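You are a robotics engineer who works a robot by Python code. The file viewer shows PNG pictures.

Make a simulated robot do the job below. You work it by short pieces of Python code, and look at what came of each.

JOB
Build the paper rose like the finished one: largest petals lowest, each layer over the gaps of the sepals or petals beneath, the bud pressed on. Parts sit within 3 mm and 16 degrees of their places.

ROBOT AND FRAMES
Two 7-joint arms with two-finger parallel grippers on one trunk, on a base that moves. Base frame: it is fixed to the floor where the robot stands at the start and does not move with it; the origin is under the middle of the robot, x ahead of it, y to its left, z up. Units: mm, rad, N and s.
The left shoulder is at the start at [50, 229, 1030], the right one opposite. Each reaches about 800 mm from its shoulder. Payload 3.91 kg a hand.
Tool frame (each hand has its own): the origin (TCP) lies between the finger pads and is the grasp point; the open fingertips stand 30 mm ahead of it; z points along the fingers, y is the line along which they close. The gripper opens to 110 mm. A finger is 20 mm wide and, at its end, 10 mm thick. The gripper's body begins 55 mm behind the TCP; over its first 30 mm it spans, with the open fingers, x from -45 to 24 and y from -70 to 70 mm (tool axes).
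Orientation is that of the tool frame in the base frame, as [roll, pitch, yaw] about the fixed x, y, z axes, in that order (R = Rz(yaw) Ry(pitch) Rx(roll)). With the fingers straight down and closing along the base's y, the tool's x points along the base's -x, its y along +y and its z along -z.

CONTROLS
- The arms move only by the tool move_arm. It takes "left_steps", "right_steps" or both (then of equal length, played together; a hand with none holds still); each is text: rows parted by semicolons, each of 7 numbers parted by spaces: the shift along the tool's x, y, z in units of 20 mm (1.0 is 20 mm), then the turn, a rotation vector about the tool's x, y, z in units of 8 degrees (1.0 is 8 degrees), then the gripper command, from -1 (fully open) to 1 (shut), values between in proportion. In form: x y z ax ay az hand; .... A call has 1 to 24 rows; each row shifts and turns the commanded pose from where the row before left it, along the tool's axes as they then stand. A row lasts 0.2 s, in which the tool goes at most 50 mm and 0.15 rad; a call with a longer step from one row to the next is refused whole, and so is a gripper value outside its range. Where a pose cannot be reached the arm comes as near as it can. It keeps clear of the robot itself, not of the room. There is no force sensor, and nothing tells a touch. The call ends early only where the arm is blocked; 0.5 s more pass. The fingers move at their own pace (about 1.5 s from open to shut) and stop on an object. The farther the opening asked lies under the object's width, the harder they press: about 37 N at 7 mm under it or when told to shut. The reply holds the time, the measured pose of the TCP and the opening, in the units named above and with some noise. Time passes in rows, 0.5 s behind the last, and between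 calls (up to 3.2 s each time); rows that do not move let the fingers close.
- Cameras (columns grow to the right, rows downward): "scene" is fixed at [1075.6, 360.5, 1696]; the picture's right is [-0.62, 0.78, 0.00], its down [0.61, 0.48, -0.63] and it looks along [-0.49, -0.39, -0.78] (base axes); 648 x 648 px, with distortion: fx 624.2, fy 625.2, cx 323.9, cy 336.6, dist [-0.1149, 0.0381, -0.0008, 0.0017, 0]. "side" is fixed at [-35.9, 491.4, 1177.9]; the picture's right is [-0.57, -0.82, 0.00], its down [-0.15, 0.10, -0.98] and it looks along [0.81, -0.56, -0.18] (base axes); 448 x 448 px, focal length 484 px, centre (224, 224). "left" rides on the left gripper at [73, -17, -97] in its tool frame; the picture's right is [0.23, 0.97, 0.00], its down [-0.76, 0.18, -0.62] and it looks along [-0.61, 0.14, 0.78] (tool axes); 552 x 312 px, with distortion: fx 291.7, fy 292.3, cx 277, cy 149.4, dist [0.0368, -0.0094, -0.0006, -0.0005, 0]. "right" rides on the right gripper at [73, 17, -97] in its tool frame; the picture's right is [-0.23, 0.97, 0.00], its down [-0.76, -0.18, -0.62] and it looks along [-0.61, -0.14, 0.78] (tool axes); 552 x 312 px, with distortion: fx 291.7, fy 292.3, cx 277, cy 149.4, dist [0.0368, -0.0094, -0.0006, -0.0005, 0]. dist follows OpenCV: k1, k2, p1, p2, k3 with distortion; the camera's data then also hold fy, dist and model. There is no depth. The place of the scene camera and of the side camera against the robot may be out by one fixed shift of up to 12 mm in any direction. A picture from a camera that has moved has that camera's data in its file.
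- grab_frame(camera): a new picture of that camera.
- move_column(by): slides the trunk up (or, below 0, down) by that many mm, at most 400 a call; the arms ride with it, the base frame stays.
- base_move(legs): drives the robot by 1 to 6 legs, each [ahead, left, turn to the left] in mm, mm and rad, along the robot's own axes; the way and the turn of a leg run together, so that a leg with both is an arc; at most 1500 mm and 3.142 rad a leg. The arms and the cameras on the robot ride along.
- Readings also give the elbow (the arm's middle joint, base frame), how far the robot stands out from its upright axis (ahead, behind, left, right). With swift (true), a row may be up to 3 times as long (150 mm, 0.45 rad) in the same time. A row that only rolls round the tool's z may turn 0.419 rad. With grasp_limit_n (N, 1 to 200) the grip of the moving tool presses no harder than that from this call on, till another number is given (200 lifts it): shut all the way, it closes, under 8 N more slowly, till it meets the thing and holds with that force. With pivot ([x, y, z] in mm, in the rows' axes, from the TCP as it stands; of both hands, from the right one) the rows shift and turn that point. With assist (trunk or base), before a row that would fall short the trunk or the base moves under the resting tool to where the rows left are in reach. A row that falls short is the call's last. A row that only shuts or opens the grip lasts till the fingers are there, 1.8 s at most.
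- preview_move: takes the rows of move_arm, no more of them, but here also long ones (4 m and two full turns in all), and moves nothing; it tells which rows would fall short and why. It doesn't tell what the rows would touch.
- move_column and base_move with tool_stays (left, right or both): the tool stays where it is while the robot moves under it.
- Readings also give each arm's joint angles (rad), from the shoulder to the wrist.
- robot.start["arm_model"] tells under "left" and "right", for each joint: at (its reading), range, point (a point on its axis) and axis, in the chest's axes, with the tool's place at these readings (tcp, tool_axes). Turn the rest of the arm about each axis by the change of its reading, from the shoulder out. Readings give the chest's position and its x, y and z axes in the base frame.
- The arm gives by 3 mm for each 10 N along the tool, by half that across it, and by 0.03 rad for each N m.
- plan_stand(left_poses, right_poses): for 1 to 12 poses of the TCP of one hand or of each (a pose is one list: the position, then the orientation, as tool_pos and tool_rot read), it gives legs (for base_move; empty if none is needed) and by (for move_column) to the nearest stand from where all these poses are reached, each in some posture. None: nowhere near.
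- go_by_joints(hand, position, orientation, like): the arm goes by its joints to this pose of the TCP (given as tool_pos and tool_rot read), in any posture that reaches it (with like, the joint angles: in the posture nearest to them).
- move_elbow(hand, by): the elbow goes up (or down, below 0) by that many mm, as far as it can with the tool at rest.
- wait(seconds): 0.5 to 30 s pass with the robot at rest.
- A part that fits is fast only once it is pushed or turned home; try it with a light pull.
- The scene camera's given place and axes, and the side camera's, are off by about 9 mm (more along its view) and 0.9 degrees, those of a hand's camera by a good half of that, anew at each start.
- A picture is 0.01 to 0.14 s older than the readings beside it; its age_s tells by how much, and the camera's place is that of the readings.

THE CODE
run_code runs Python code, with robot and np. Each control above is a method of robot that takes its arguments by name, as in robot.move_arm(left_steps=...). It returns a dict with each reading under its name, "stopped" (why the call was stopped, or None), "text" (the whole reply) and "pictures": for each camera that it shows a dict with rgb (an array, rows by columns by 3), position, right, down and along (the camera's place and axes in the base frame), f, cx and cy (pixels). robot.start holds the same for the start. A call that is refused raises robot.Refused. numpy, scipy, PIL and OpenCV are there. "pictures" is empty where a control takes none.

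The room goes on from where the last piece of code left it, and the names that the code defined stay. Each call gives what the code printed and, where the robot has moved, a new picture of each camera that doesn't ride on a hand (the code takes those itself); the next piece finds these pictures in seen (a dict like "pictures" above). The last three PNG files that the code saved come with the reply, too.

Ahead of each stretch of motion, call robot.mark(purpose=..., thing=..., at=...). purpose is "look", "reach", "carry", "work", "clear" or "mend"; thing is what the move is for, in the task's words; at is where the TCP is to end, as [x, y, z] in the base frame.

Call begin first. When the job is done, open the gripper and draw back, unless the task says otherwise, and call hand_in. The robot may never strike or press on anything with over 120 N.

Request:
begin()

```text
The code runs in /workdir/runs/start0.
clock: 0.0
left_tool_pos: [310.3, 167.0, 1192.9]
left_tool_rot: [-3.139, 0.002, -3.14]
left_grip_width: 109.9
left_joint angles: [2.545, 0.675, -1.625, 1.66, -0.709, 2.011, -1.972]
left_elbow: [194.1, 403.5, 1238.1]
right_tool_pos: [393.4, -133.7, 1138.0]
right_tool_rot: [3.14, 0.0, 3.14]
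right_grip_width: 110.1
right_joint angles: [2.187, 0.543, -1.429, 1.538, -1.009, 2.011, -1.976]
right_elbow: [272.3, -372.2, 1191.9]
trunk travel left (down, up): [-250.0, 253.0]
robot x, y, heading: [1.2, 1.3, 0.0]
stands out: [440.0, 295.0, 470.0, 438.0]
chest position: [0.5, 0.2, 1030.5]
chest axes: [[1.0, 0.0, 0.0], [0.0, 1.0, 0.0], [0.0, 0.0, 1.0]]
at 0 s; pictures: scene, side
```

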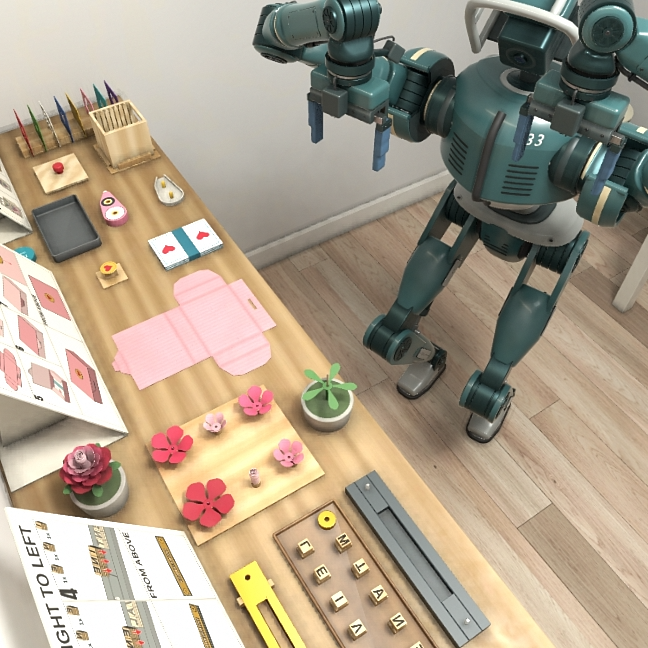

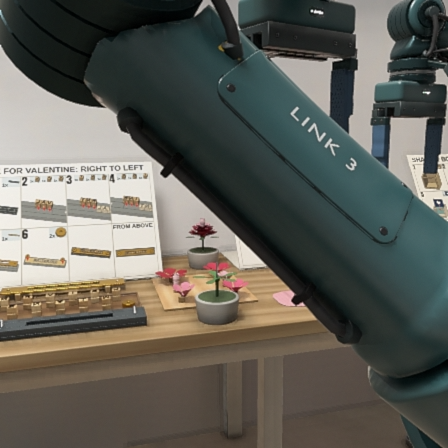

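```python
import cv2, json
from PIL import Image
print(robot.start.keys())
for k,v in robot.start.items():
    if k not in('pictures',): print(k, v)
P=robot.start['pictures']
for c in P:
    print(c,{k:v for k,v in P[c].items() if k!='rgb'})
def save(a,name,box=None,s=1):
    im=Image.fromarray(np.asarray(a).astype(np.uint8))
    if box: im=im.crop(box)
    if s!=1: im=im.resize((int(im.width*s),int(im.height*s)),Image.BICUBIC)
    im.save(name)
save(P['scene']['rgb'],'a.png',(40,340,380,570),4)
save(P['side']['rgb'],'b.png',(140,200,280,340),7)
l=robot.grab_frame(camera='left'); r=robot.grab_frame(camera='right')
print(l.keys(), l['pictures'].keys())
save(np.vstack([l['pictures']['left']['rgb'],r['pictures']['right']['rgb']]),'c.png',s=2)
print({k:v for k,v in l['pictures']['left'].items() if k!='rgb'})
```

```text
dict_keys(['stopped', 'text', 'clock', 'left_tool_pos', 'left_tool_rot', 'left_grip_width', 'left_joint angles', 'left_elbow', 'right_tool_pos', 'right_tool_rot', 'right_grip_width', 'right_joint angles', 'right_elbow', 'trunk travel left (down, up)', 'robot x, y, heading', 'stands out', 'chest position', 'chest axes', 'pictures', 'arm_model'])
stopped None
text clock: 0.0
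left_tool_pos: [310.3, 167.0, 1192.9]
left_tool_rot: [-3.139, 0.002, -3.14]
left_grip_width: 109.9
left_joint angles: [2.545, 0.675, -1.625, 1.66, -0.709, 2.011, -1.972]
left_elbow: [194.1, 403.5, 1238.1]
right_tool_pos: [393.4, -133.7, 1138.0]
right_tool_rot: [3.14, 0.0, 3.14]
right_grip_width: 110.1
right_joint angles: [2.187, 0.543, -1.429, 1.538, -1.009, 2.011, -1.976]
right_elbow: [272.3, -372.2, 1191.9]
trunk travel left (down, up): [-250.0, 253.0]
robot x, y, heading: [1.2, 1.3, 0.0]
stands out: [440.0, 295.0, 470.0, 438.0]
chest position: [0.5, 0.2, 1030.5]
chest axes: [[1.0, 0.0, 0.0], [0.0, 1.0, 0.0], [0.0, 0.0, 1.0]]
clock 0.0
left_tool_pos [310.3, 167.0, 1192.9]
left_tool_rot [-3.139, 0.002, -3.14]
left_grip_width 109.9
left_joint angles [2.545, 0.675, -1.625, 1.66, -0.709, 2.011, -1.972]
left_elbow [194.1, 403.5, 1238.1]
right_tool_pos [393.4, -133.7, 1138.0]
right_tool_rot [3.14, 0.0, 3.14]
right_grip_width 110.1
right_joint angles [2.187, 0.543, -1.429, 1.538, -1.009, 2.011, -1.976]
right_elbow [272.3, -372.2, 1191.9]
trunk travel left (down, up) [-250.0, 253.0]
robot x, y, heading [1.2, 1.3, 0.0]
stands out [440.0, 295.0, 470.0, 438.0]
chest position [0.5, 0.2, 1030.5]
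chest axes [[1.0, 0.0, 0.0], [0.0, 1.0, 0.0], [0.0, 0.0, 1.0]]
arm_model {'left': {'at': [2.54469, 0.67474, -1.62508, 1.65911, -0.70913, 2.00992, -1.97257], 'range': [[-1.15192, 2.96706], [-0.40143, 2.56563], [-2.56563, 2.56563], [0.03491, 2.51327], [-2.86234, 2.86234], [-2.00713, 2.00713], [-3.00197, 3.00197]], 'point': [[50.0, 164.6, 0.0], [50.0, 229.0, 0.0], [90.8, 287.1, 60.1], [194.0, 407.1, 209.9], [237.5, 338.3, 264.6], [310.0, 168.6, 351.6], [310.0, 168.5, 296.6]], 'axis': [[0.0, -1.0, 0.0], [-0.8271, 0.0, 0.5621], [-0.4389, -0.6247, -0.6459], [0.8068, 0.0423, -0.5893], [-0.3551, 0.8318, -0.4265], [0.9198, 0.3925, -0.0004], [-0.0002, 0.0015, 1.0]], 'slides': [False, False, False, False, False, False, False], 'tcp': [310.0, 168.3, 161.6], 'tool_axes': [[-1.0, -0.0015, -0.0002], [-0.0015, 1.0, -0.0015], [0.0002, -0.0015, -1.0]]}, 'right': {'at': [2.1869, 0.54227, -1.42977, 1.53833, -1.00897, 2.00992, -1.97606], 'range': [[-1.15192, 2.96706], [-0.40143, 2.56563], [-2.56563, 2.56563], [0.03491, 2.51327], [-2.86234, 2.86234], [-2.00713, 2.00713], [-3.00197, 3.00197]], 'point': [[50.0, -164.6, 0.0], [50.0, -229.0, 0.0], [115.0, -277.0, 46.0], [273.4, -372.0, 161.6], [321.6, -303.2, 212.2], [394.7, -133.7, 299.0], [394.6, -133.6, 244.0]], 'axis': [[0.0, -1.0, 0.0], [0.5779, 0.0, -0.8161], [0.699, -0.5161, 0.495], [-0.6314, -0.1204, 0.7661], [0.3583, 0.8308, 0.4259], [-0.9184, 0.3957, 0.0007], [-0.0004, 0.001, -1.0]], 'slides': [False, False, False, False, False, False, False], 'tcp': [394.6, -133.5, 109.0], 'tool_axes': [[-1.0, 0.0015, 0.0004], [0.0015, 1.0, 0.001], [-0.0004, 0.001, -1.0]]}}
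scene {'position': array([1075.6,  360.5, 1696. ]), 'right': array([-0.6238,  0.7816,  0.    ]), 'down': array([ 0.6059,  0.4837, -0.6316]), 'along': array([-0.4936, -0.394 , -0.7753]), 'f': 624.2, 'cx': 323.9, 'cy': 336.6, 'fy': 625.2, 'dist': array([-0.1149,  0.0381, -0.0008,  0.0017,  0.    ]), 'model': 'radial', 'age_s': 0.068}
right {'position': array([ 322.3, -117.6, 1236.9]), 'right': array([2.285e-01, 9.735e-01, 1.000e-04]), 'down': array([ 0.7609, -0.1787,  0.6239]), 'along': array([ 0.6073, -0.1425, -0.7815]), 'f': 291.7, 'cx': 277.0, 'cy': 149.4, 'fy': 292.3, 'dist': array([ 0.0368, -0.0094, -0.0006, -0.0005,  0.    ]), 'model': 'radial', 'age_s': 0.066}
left {'position': array([ 237.4,  152.8, 1288.5]), 'right': array([-0.2291,  0.9734, -0.0021]), 'down': array([0.7603, 0.1802, 0.624 ]), 'along': array([ 0.6078,  0.1414, -0.7815]), 'f': 291.7, 'cx': 277.0, 'cy': 149.4, 'fy': 292.3, 'dist': array([ 0.0368, -0.0094, -0.0006, -0.0005,  0.    ]), 'model': 'radial', 'age_s': 0.067}
side {'position': array([ -35.9,  491.4, 1177.9]), 'right': array([-0.5682, -0.8229,  0.    ]), 'down': array([-0.1494,  0.1031, -0.9834]), 'along': array([ 0.8092, -0.5587, -0.1815]), 'f': 484.3, 'cx': 224.0, 'cy': 224.0, 'age_s': 0.086}
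dict_keys(['stopped', 'text', 'taken', 'pictures']) dict_keys(['left'])
{'position': array([ 237.4,  152.8, 1288.5]), 'right': array([-0.2291,  0.9734, -0.0021]), 'down': array([0.7603, 0.1802, 0.624 ]), 'along': array([ 0.6078,  0.1414, -0.7815]), 'f': 291.7, 'cx': 277.0, 'cy': 149.4, 'fy': 292.3, 'dist': array([ 0.0368, -0.0094, -0.0006, -0.0005,  0.    ]), 'model': 'radial', 'age_s': 0.067}
at 0 s; pictures: a.png, b.png, c.png
```

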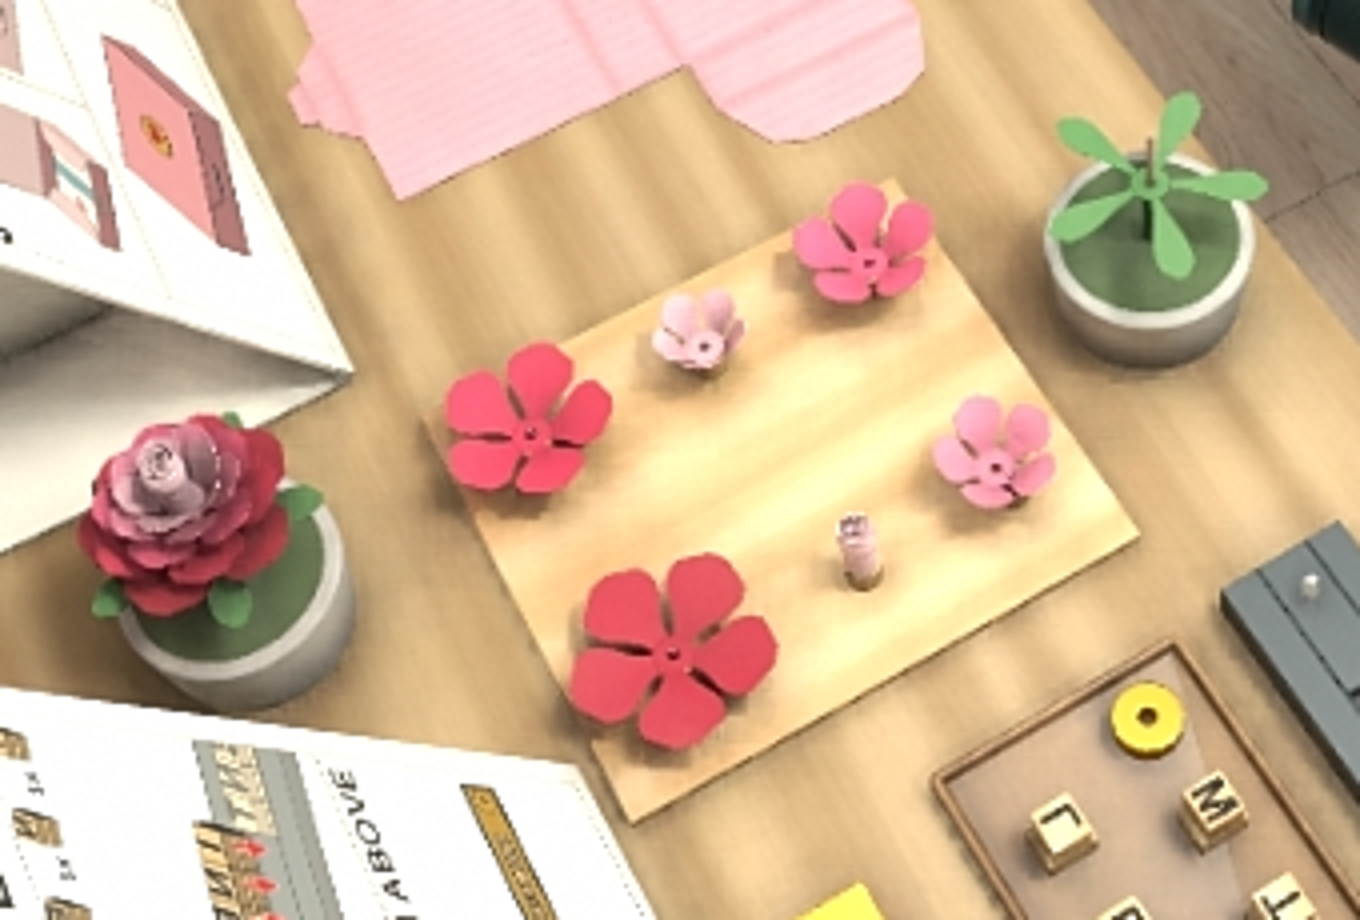

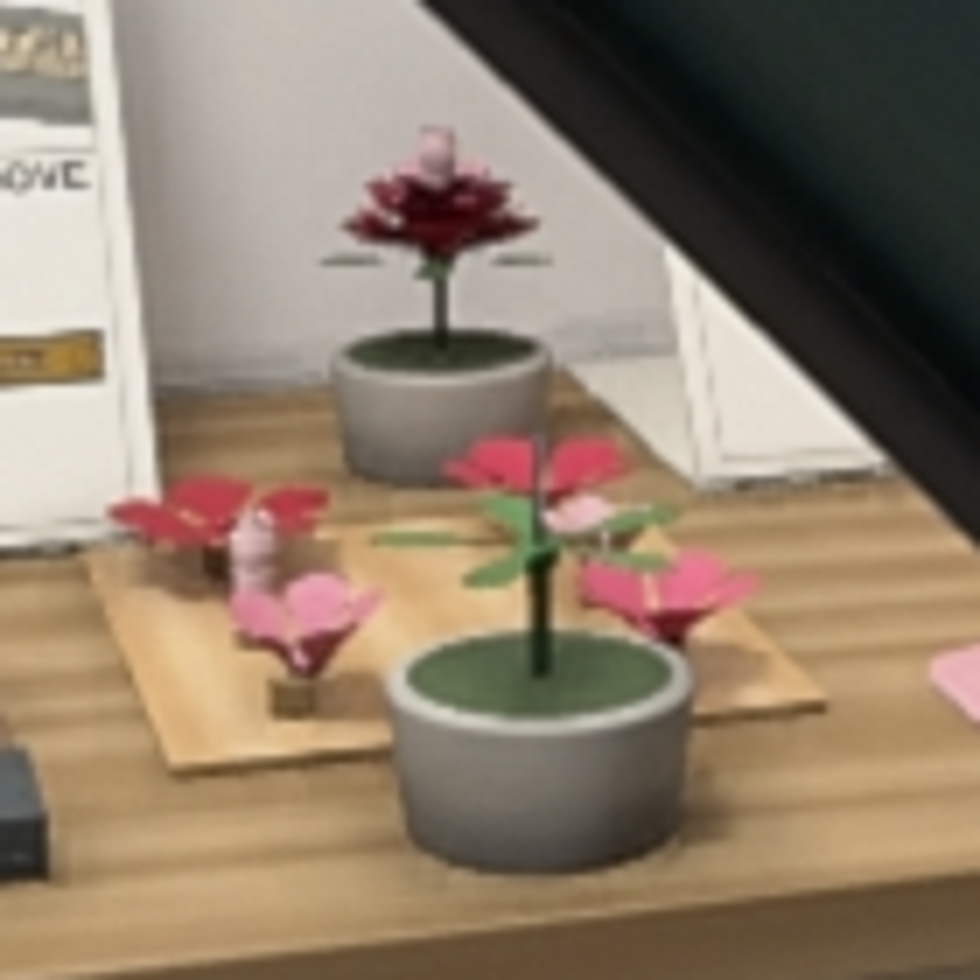

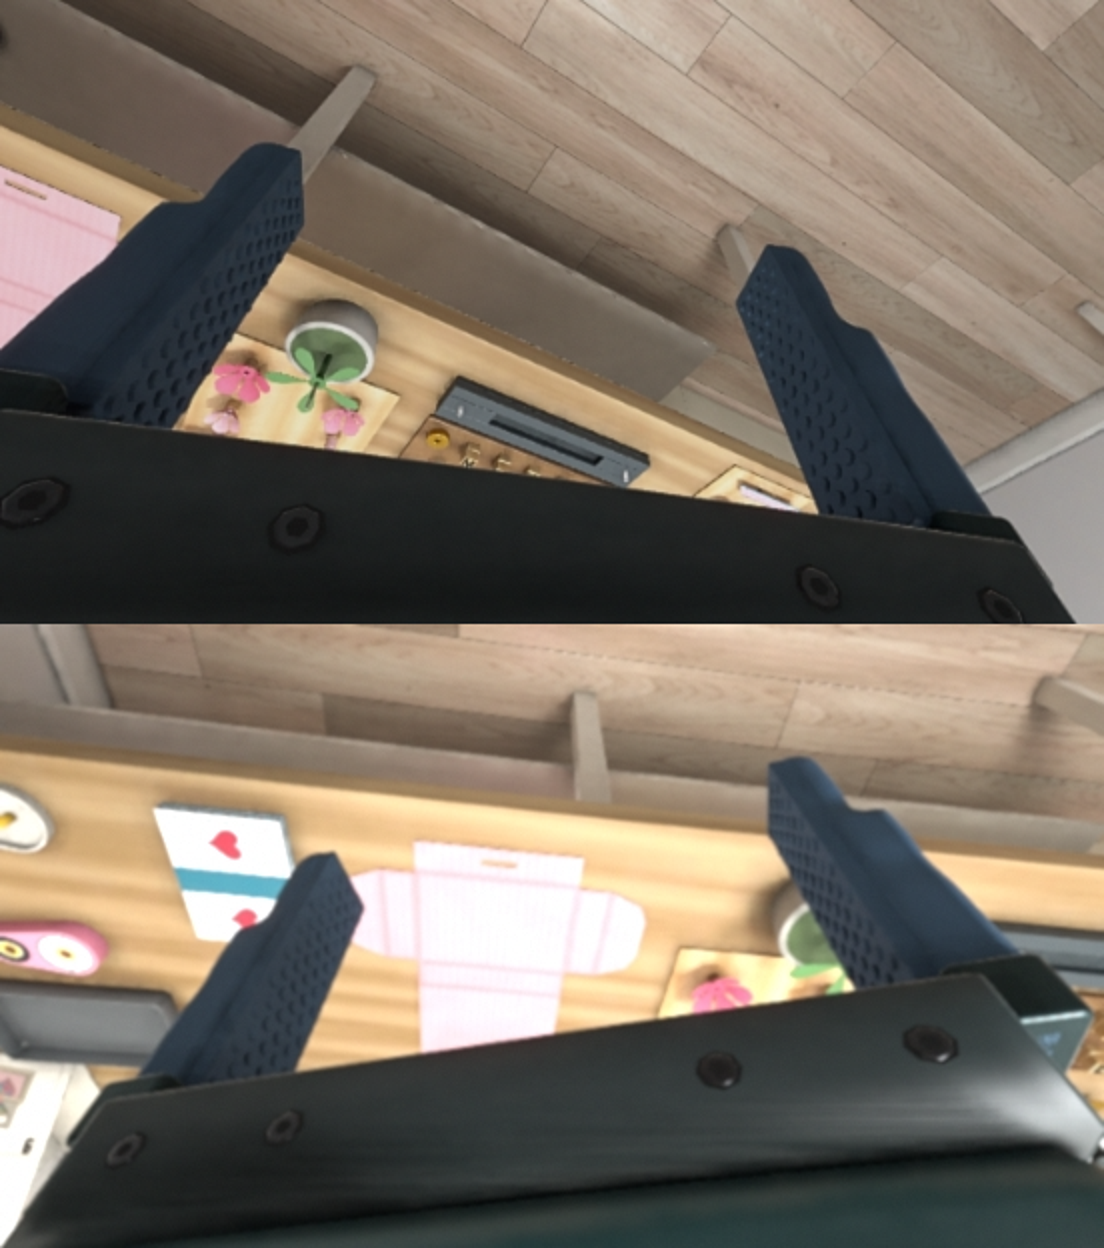

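```python
from scipy.spatial.transform import Rotation as Rot
from scipy.optimize import least_squares
def camR(c):
    R=np.array([c['right'],c['down'],c['along']],float)
    U,_,Vt=np.linalg.svd(R); return U@Vt
def camK(c): return np.array([[c['f'],0,c['cx']],[0,c.get('fy',c['f']),c['cy']],[0,0,1.]])
def camD(c): return np.array(c.get('dist',np.zeros(5)),float)
def proj(c,X):
    X=np.atleast_2d(np.array(X,float)); Y=(X-c['position'])@camR(c).T
    x=Y[:,0]/Y[:,2]; y=Y[:,1]/Y[:,2]; k1,k2,p1,p2,k3=camD(c); r2=x*x+y*y
    g=1+k1*r2+k2*r2*r2+k3*r2**3
    xd=x*g+2*p1*x*y+p2*(r2+2*x*x); yd=y*g+p1*(r2+2*y*y)+2*p2*x*y
    return np.c_[xd*c['f']+c['cx'],yd*c.get('fy',c['f'])+c['cy']]
def ray(c,uv):
    p=cv2.undistortPoints(np.array([[uv]],float),camK(c),camD(c))[0,0]
    d=camR(c).T@np.array([p[0],p[1],1]); return d/np.linalg.norm(d)
def onz(c,uv,z):
    d=ray(c,uv); return c['position']+d*(z-c['position'][2])/d[2]
def tri(obs):
    A=np.zeros((3,3));b=np.zeros(3)
    for c,uv in obs:
        d=ray(c,uv);M=np.eye(3)-np.outer(d,d);A+=M;b+=M@c['position']
    X=np.linalg.solve(A,b)
    return X,[np.round(proj(c,X)[0]-uv,1) for c,uv in obs]
def grab(cam,n=1):
    ims=[];
    for i in range(n):
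        p=robot.grab_frame(camera=cam)['pictures'][cam]; ims.append(p['rgb'].astype(float))
    p=dict(p); p['rgb']=np.clip(np.mean(ims,0)+.5,0,255).astype(np.uint8); return p
S0=grab('scene',8); D0=grab('side',8); L0=grab('left',8); R0=grab('right',8)
a=lambda x,y:(40+x/4-.5,340+y/4-.5)
b=lambda x,y:(140+x/7-.5,200+y/7-.5)
cl=lambda x,y:(x/2-.5,y/2-.5)
np.set_printoptions(precision=2,suppress=True,linewidth=150)
print('sepal hub',tri([(S0,a(1149,186)),(D0,b(541,545)),(L0,cl(317,383))]))
print('sepal hub',tri([(S0,a(1149,186)),(D0,b(541,545))]))
print('pin top',tri([(S0,a(1150,140)),(D0,b(539,432))]))
print('stem foot',tri([(S0,a(1148,238)),(D0,b(542,676))]))
print('board c1',tri([(S0,a(1139,535)),(D0,b(168,768)),(L0,cl(399,395))]))
print('board c2',tri([(S0,a(895,179)),(D0,b(828,704)),(R0,cl(679,950-624))]))
print('board c3',tri([(S0,a(632,821)),(D0,b(85,555))]))
print('bud top',tri([(S0,a(853,524)),(D0,b(254,512))]))
print('model bud top',tri([(S0,a(157,460)),(D0,b(437,130))]))
save(S0['rgb'],'a.png',(50,425,140,525),10)
save(S0['rgb'],'b.png',(140,375,320,535),7)
save(L0['rgb'],'c.png',(80,140,220,240),8)
```

```text
sepal hub (array([657.09,  32.16, 927.73]), [array([ 0.1, -0.6]), array([-1.7,  0. ]), array([-1.2, -0.7])])
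sepal hub (array([656.5 ,  30.6 , 926.78]), [array([-0.4, -1. ]), array([-0.8,  0.5])])
pin top (array([656.53,  31.02, 956.53]), [array([-0.4, -1. ]), array([-0.7,  0.5])])
stem foot (array([656.71,  30.36, 891.76]), [array([-0.5, -1. ]), array([-0.8,  0.5])])
board c1 (array([742.71,  94.95, 854.62]), [array([-0.2, -0.9]), array([-1.3,  0.3]), array([-0.6, -0.2])])
board c2 (array([678.9 , -85.95, 851.89]), [array([-0.9, -1. ]), array([1. , 1.7]), array([1.9, 1.4])])
board c3 (array([938.69,  23.39, 851.71]), [array([-1.1, -2. ]), array([-1.3,  0.6])])
bud top (array([818.92,  25.  , 895.51]), [array([-0.7, -1.4]), array([-1. ,  0.5])])
model bud top (array([ 973.65, -137.21,  972.64]), [array([-0.5, -1.2]), array([-0.6,  0.4])])
at 0 s; pictures: a.png, b.png, c.png
```

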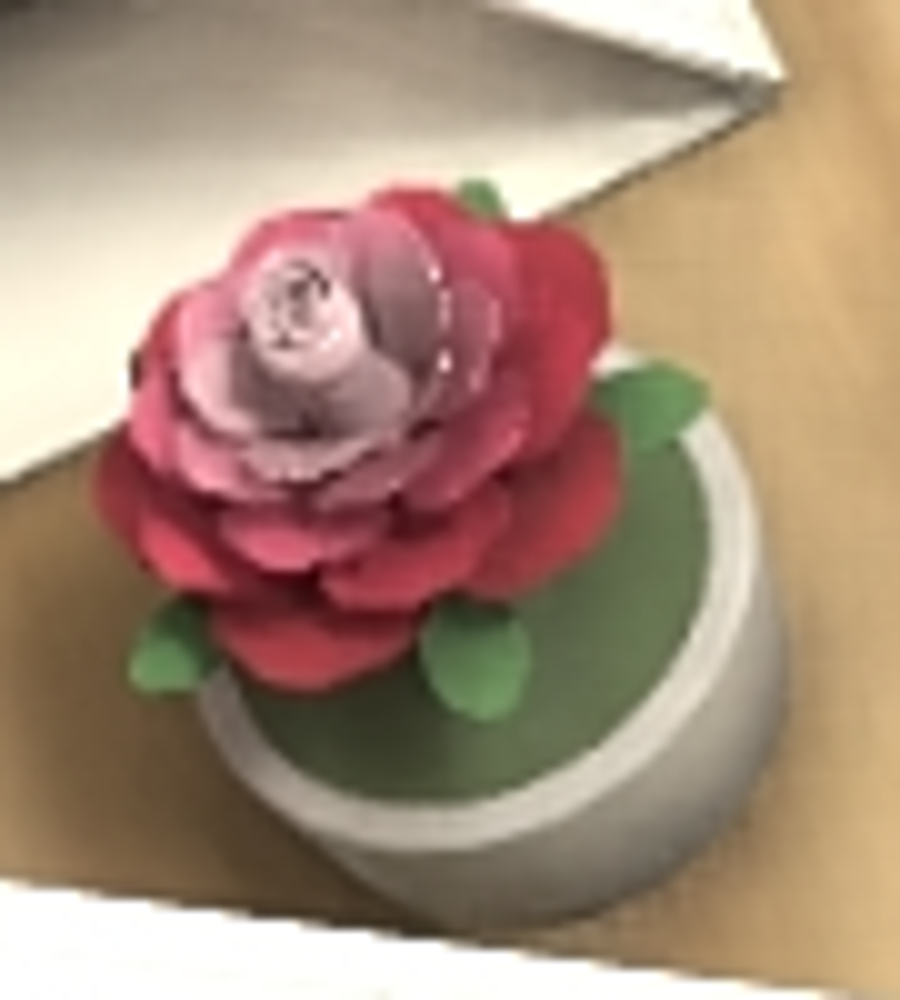

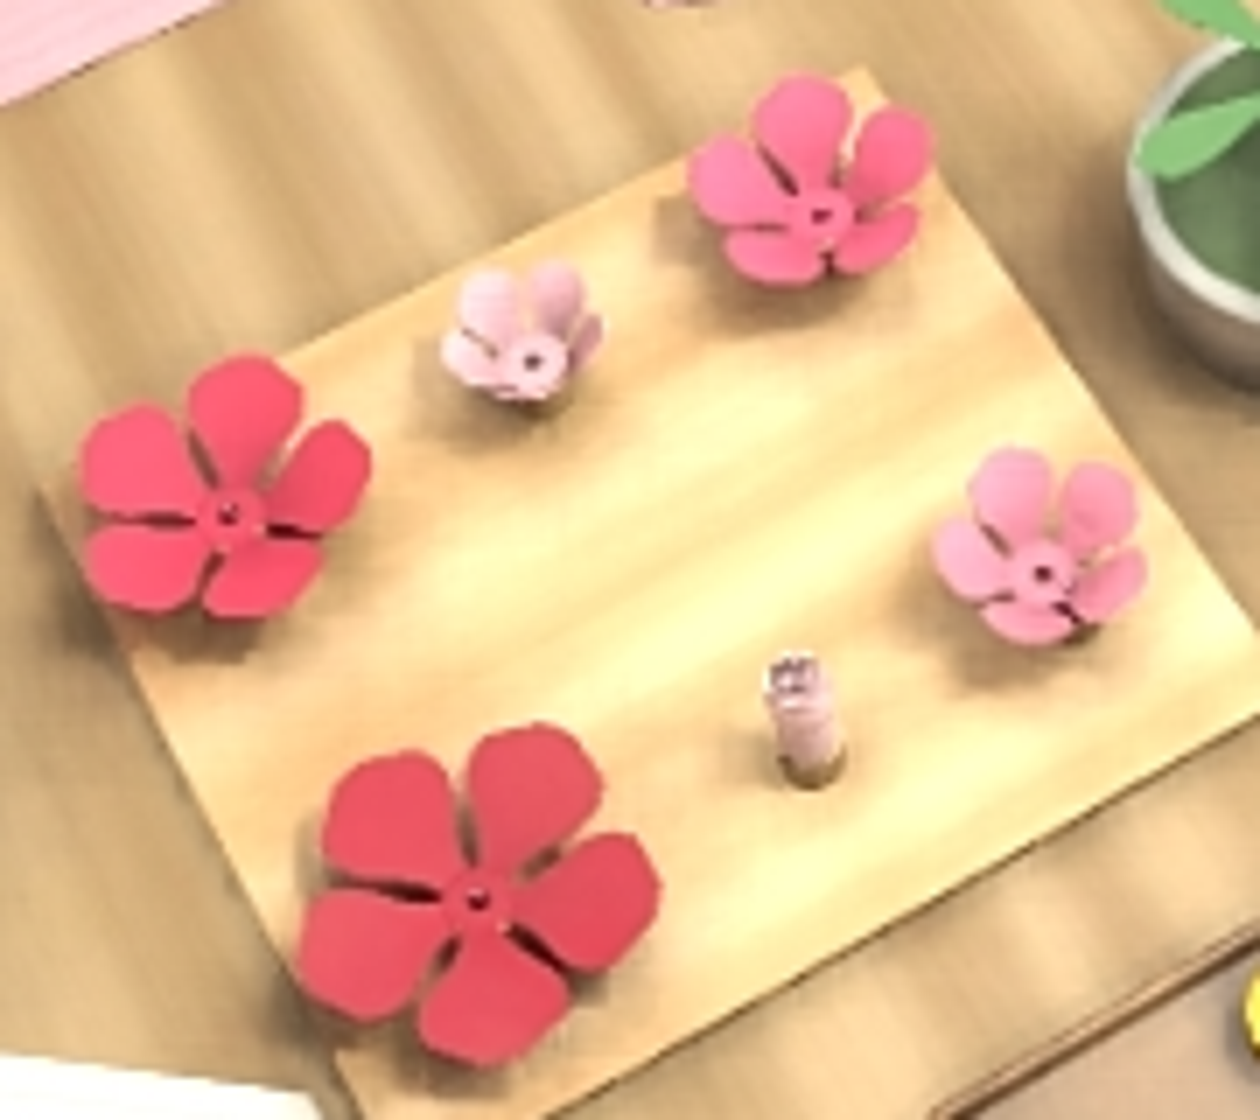

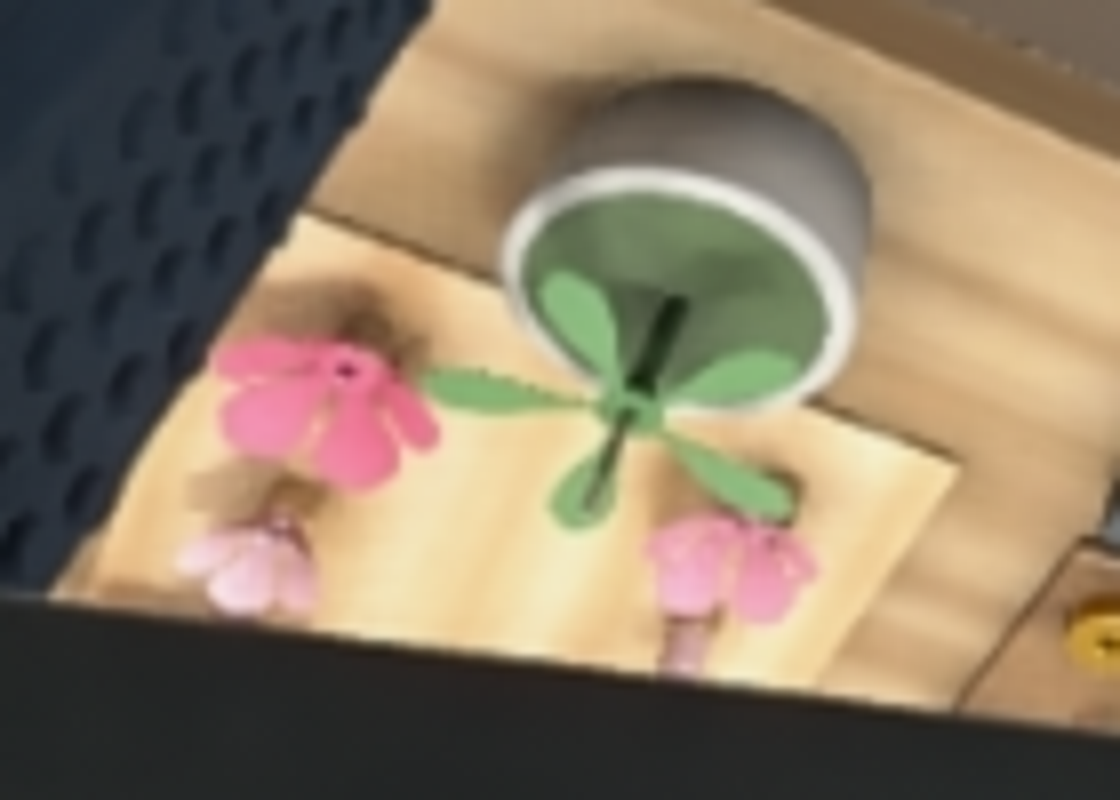

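```python
s7=lambda x,y:(140+(x+.5)/7-.5,375+(y+.5)/7-.5)
hub={'L1':s7(477,899),'L2':s7(228,514),'L3':s7(820,215),'L4':s7(1042,572),'L5':s7(533,361)}
u=np.array([.943,-.333,0]);v=np.array([.333,.943,0])
for k in hub:
    X=onz(S0,hub[k],867); print(k,X,X@u,X@v)
for n,p in [('edge',(240,252)),('edge',(400,451)),('edge',(553,646))]:
    X=onz(S0,p,850); print(n,X,X@u,X@v)
for n,p,q in [('easel bot',(185,531),(162,277)),('easel top',(6,507),(152,162))]:
    X,e=tri([(S0,p),(D0,q)]); print(n,X,e,X@u,X@v)
X=onz(S0,(128,433),850); print('easel2',X,X@u,X@v)
yaw=np.pi-0.34
poses=[[895,-5,905,np.pi,0,yaw],[845,-110,905,np.pi,0,yaw],[657,31,1020,np.pi,0,yaw],[657,31,970,np.pi,0,yaw],[715,-60,905,np.pi,0,yaw]]
print(robot.plan_stand(left_poses=poses))
save(L0['rgb'],'a.png',(60,50,200,220),6)
save(L0['rgb'],'b.png',(350,110,500,280),6)
```

```text
L1 [889.41   0.15 867.  ] 838.6667361714223 296.3212206463417
L2 [ 860.4  -104.83  867.  ] 846.2639548540985 187.65413430797096
L3 [722.94 -56.59 867.  ] 700.5745878616714 187.37236775021515
L4 [760.08  41.03 867.  ] 703.0882320639574 291.80166116458895
L5 [791.09 -80.29 867.  ] 772.7315691082645 187.7175665376622
edge [ 472.27 -333.11  850.  ] 556.2759668700137 -156.85782388028016
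edge [640.47 161.93 850.  ] 550.0409270839643 365.97317239461574
edge [753.65 478.78 850.  ] 551.2596018895235 702.4579570312025
easel bot [936.31  -3.13 852.53] [array([-0.6, -1.3]), array([-0.8,  0.4])] 883.9837703307472 308.83649370511813
easel top [1080.41  -55.85 1108.46] [array([-1. , -2.5]), array([-0.9,  0.6])] 1037.4248502292269 307.1138117387978
easel2 [ 882.31 -188.62  850.  ] 894.8332509446625 115.94109379222756
{'stopped': None, 'text': 'legs: [[300.0, -150.0, 0.0], [0.0, 0.0, -0.262]]\nby: 0.0', 'legs': [[300.0, -150.0, 0.0], [0.0, 0.0, -0.262]], 'by': 0.0, 'pictures': {}}
at 0 s; pictures: scene, side, a.png, b.png
```

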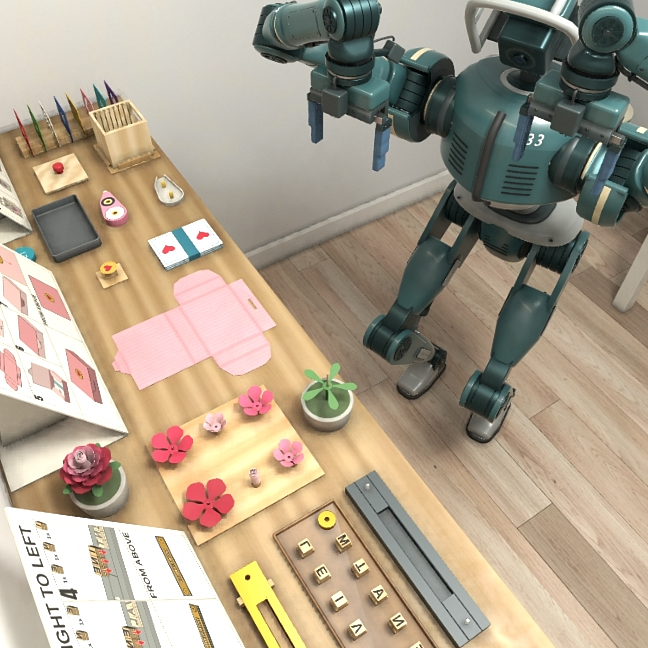

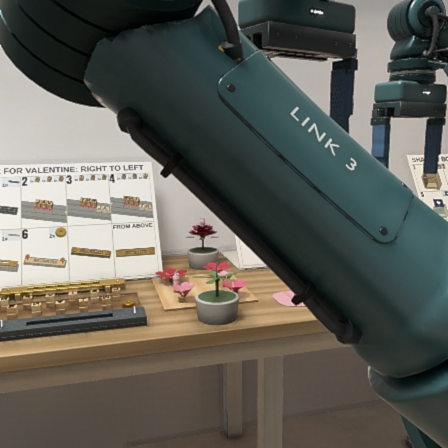

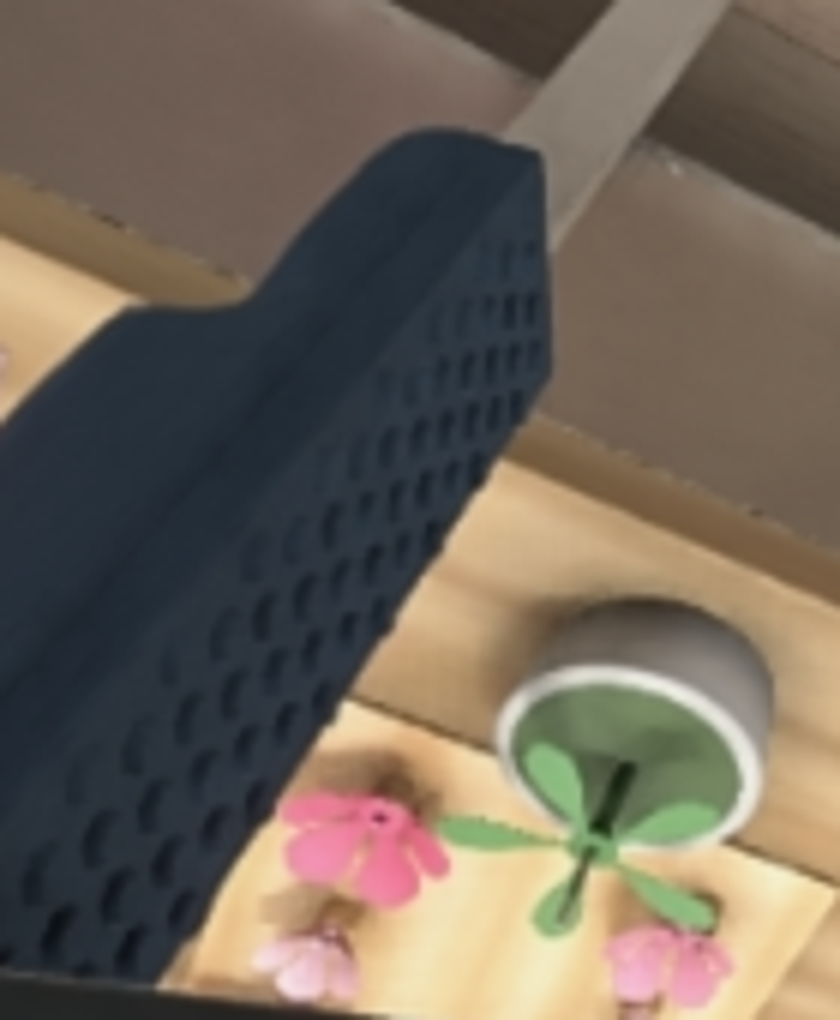

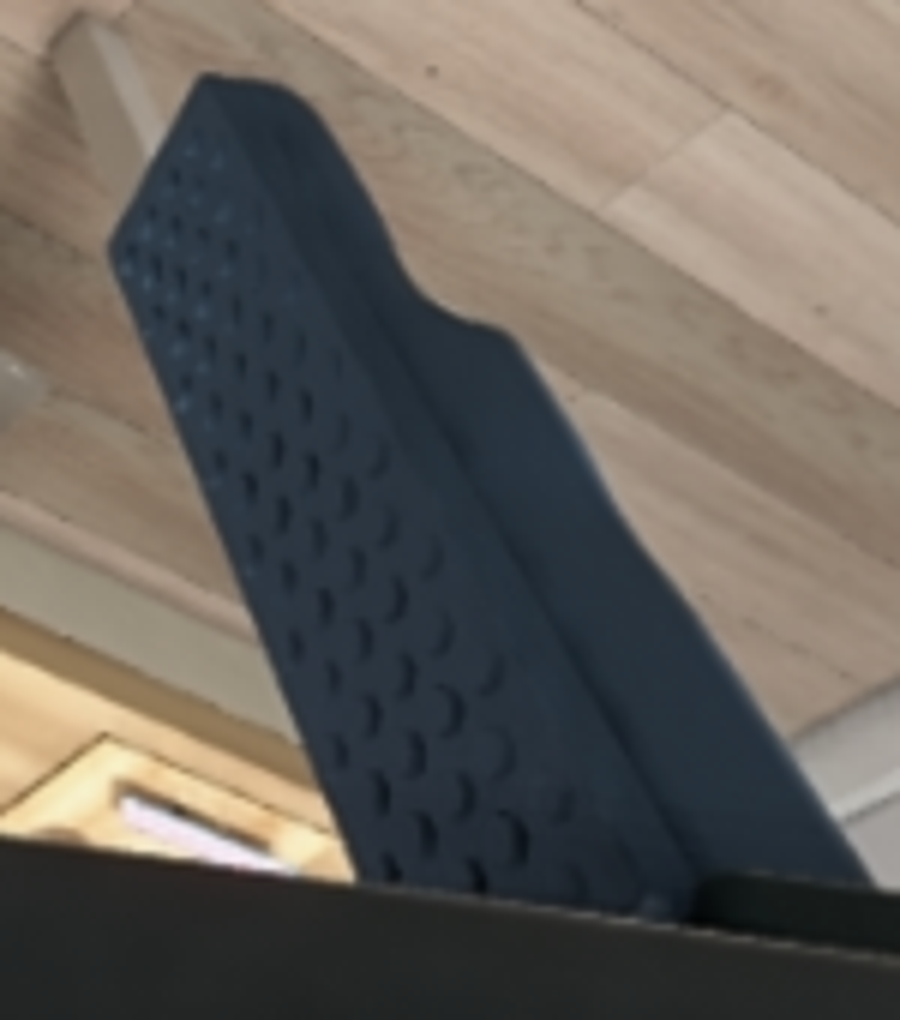

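```python
robot.mark(purpose='reach',thing='largest petal layer',at=[889,0,905])
r=robot.move_column(by=140); print(r['text'])
r=robot.base_move(legs=[[295,-60,-0.34]]); print(r['text'])
last=r
L1p=grab('left',4); R1p=grab('right',4)
save(np.vstack([L1p['rgb'],R1p['rgb']]),'c.png',s=2)
```

```text
clock: 2.3
left_tool_pos: [310.4, 168.0, 1331.1]
left_tool_rot: [-3.139, 0.002, -3.14]
left_grip_width: 109.9
left_joint angles: [2.545, 0.674, -1.625, 1.656, -0.709, 2.011, -1.972]
left_elbow: [197.0, 406.5, 1378.7]
right_tool_pos: [394.8, -132.8, 1277.5]
right_tool_rot: [3.14, -0.001, 3.14]
right_grip_width: 110.1
right_joint angles: [2.187, 0.541, -1.428, 1.538, -1.009, 2.012, -1.976]
right_elbow: [272.8, -371.3, 1327.7]
trunk travel left (down, up): [-390.0, 113.0]
robot x, y, heading: [1.2, 1.3, 0.0]
stands out: [440.0, 295.0, 470.0, 438.0]
chest position: [0.3, -0.4, 1168.5]
chest axes: [[1.0, 0.0, -0.0002], [0.0, 1.0, 0.0], [0.0002, 0.0, 1.0]]
clock: 4.7
left_tool_pos: [625.9, -54.0, 1330.5]
left_tool_rot: [-3.14, 0.002, 2.803]
left_grip_width: 109.9
left_joint angles: [2.546, 0.674, -1.625, 1.656, -0.709, 2.012, -1.974]
left_elbow: [598.4, 210.0, 1380.7]
right_tool_pos: [604.9, -365.1, 1278.3]
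right_tool_rot: [3.14, 0.0, 2.803]
right_grip_width: 110.1
right_joint angles: [2.187, 0.541, -1.428, 1.536, -1.009, 2.012, -1.976]
right_elbow: [410.3, -552.0, 1329.5]
trunk travel left (down, up): [-389.0, 114.0]
robot x, y, heading: [278.5, -108.5, -0.339]
stands out: [440.0, 295.0, 469.0, 437.0]
chest position: [278.0, -108.0, 1170.0]
chest axes: [[0.9431, -0.3325, -0.0003], [0.3325, 0.9431, 0.0001], [0.0003, -0.0002, 1.0]]
at 5 s; pictures: scene, side, c.png
```

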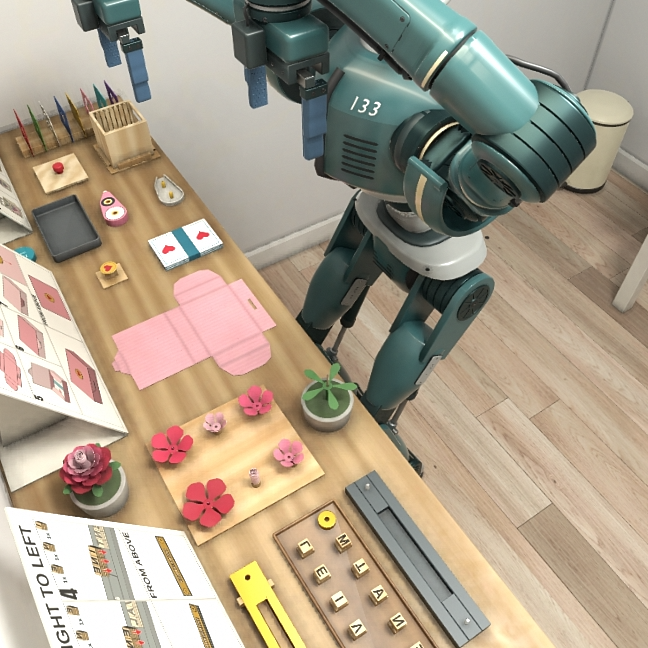

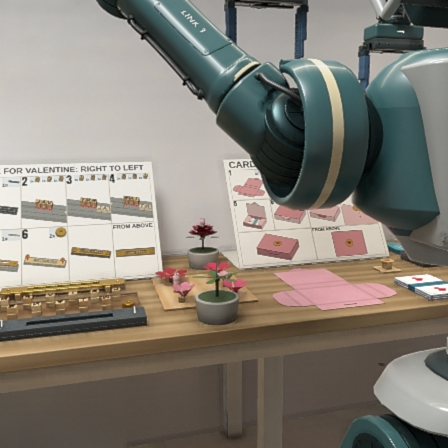

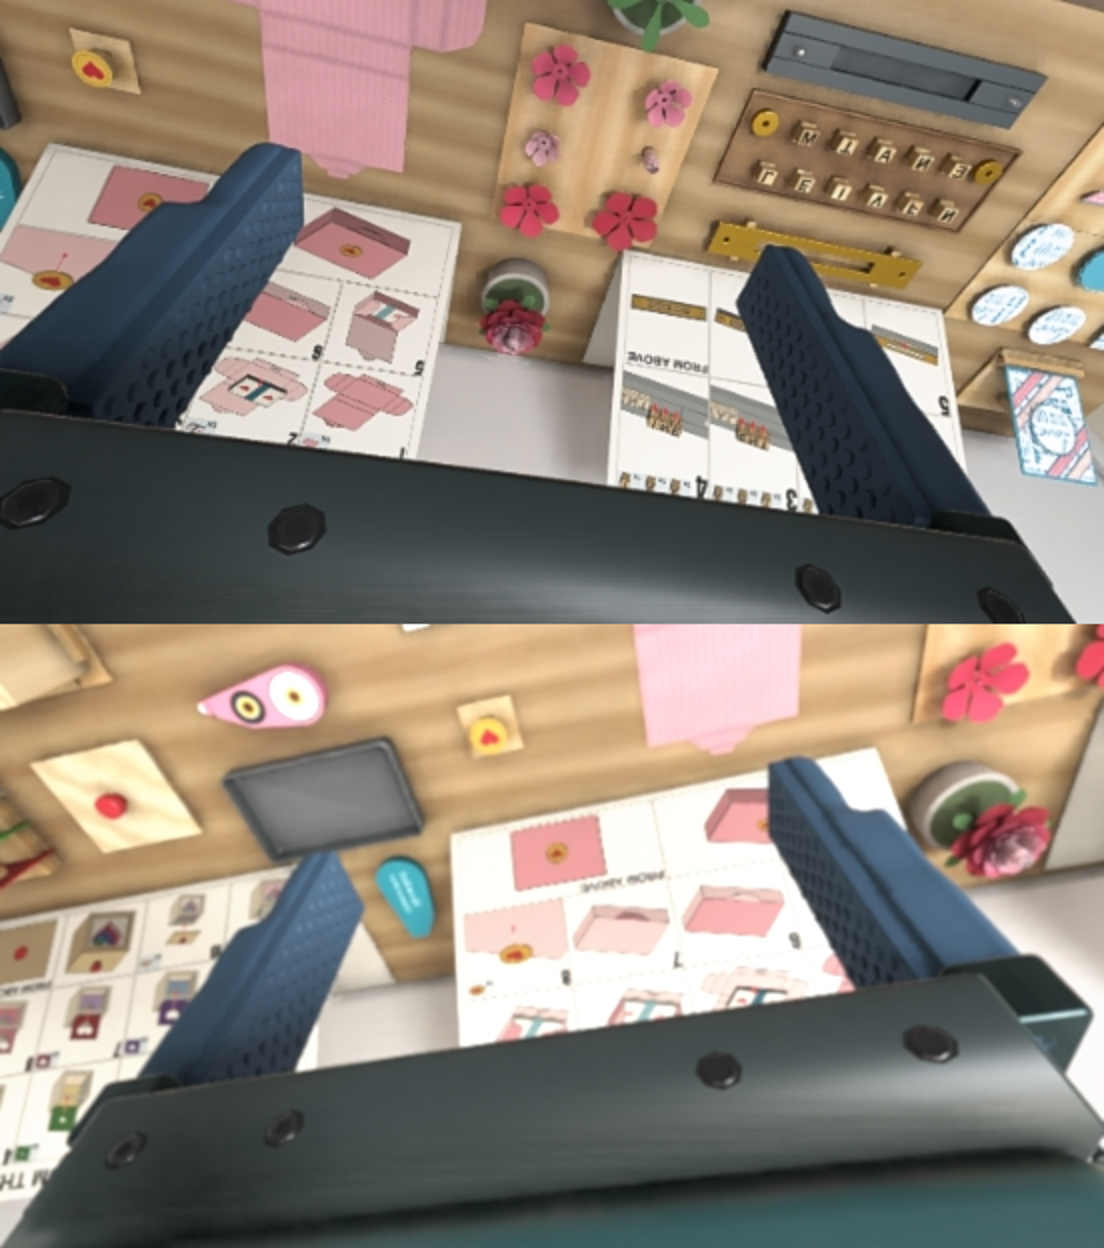

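```python
S1=grab('scene',8); D1=grab('side',8)
def rect(c,ctr,z,half=50,s=5):
    # top view, image right=-y, up=+x
    n=int(2*half*s); g=(np.arange(n)-n/2+.5)/s
    X=np.stack([ctr[0]-g[:,None]+0*g[None,:],ctr[1]-g[None,:]+0*g[:,None],np.full((n,n),z)],-1).reshape(-1,3)
    uv=proj(c,X).reshape(n,n,2).astype(np.float32)
    return cv2.remap(c['rgb'],uv[...,0],uv[...,1],cv2.INTER_CUBIC)
H=onz(S0,a(1149,186),927)
for p in [(1188,92),(1268,186),(1178,279),(1050,237),(1060,121)]:
    X=onz(S0,a(*p),928)-H; print(np.hypot(*X[:2]),np.degrees(np.arctan2(X[1],X[0])),np.degrees(np.arctan2(X[1],X[0]))%72)
tips={'L1':[(555,724),(660,895),(490,1067),(302,975),(355,765)],
'L2':[(250,353),(362,437),(280,613),(97,595),(100,420)],
'L3':[(800,73),(920,120),(895,260),(755,280),(695,165)],
'L4':[(1005,447),(1125,475),(1135,595),(1015,642),(935,540)],
'L5':[(480,267),(565,262),(600,330),(515,398),(443,350)]}
for k in tips:
    C=onz(S0,hub[k],867)
    def f(p):
        an=p[2]+np.arange(5)*2*np.pi/5*-1
        X=C+np.c_[p[0]*np.cos(an),p[0]*np.sin(an),np.full(5,p[1])]
        return (proj(S0,X)-np.array([s7(*t) for t in tips[k]])).ravel()
    X=onz(S0,s7(*tips[k][0]),880)-C
    o=least_squares(f,[30,15,np.arctan2(X[1],X[0])]); print(k,o.x[:2],np.degrees(o.x[2])%72,np.abs(o.fun).max())
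save(D1['rgb'],'a.png',(150,250,255,330),11)
save(D1['rgb'],'b.png',(175,208,230,273),14)
save(L1p['rgb'],'c.png',(230,0,370,185),6)
```

```text
45.59400983546185 -160.73838295270244 55.26161704729756
44.39384832517342 127.68505925669847 55.685059256698466
42.894308981315255 52.62197139329998 52.62197139329998
43.345255777906544 -18.671612569475183 53.32838743052481
44.68993500441214 -92.29338267880519 51.70661732119481
L1 [38.26  7.46] 51.61873329354455 1.3607768731104954
L2 [33.09 13.44] 70.04274394402071 2.2815179382506017
L3 [27.95 14.86] 13.591773831339253 1.2097239030553624
L4 [23.38 14.24] 24.62673711308696 1.0463341008235716
L5 [17.82 16.93] 43.92617521177539 0.9428934868683427
at 5 s; pictures: a.png, b.png, c.png
```

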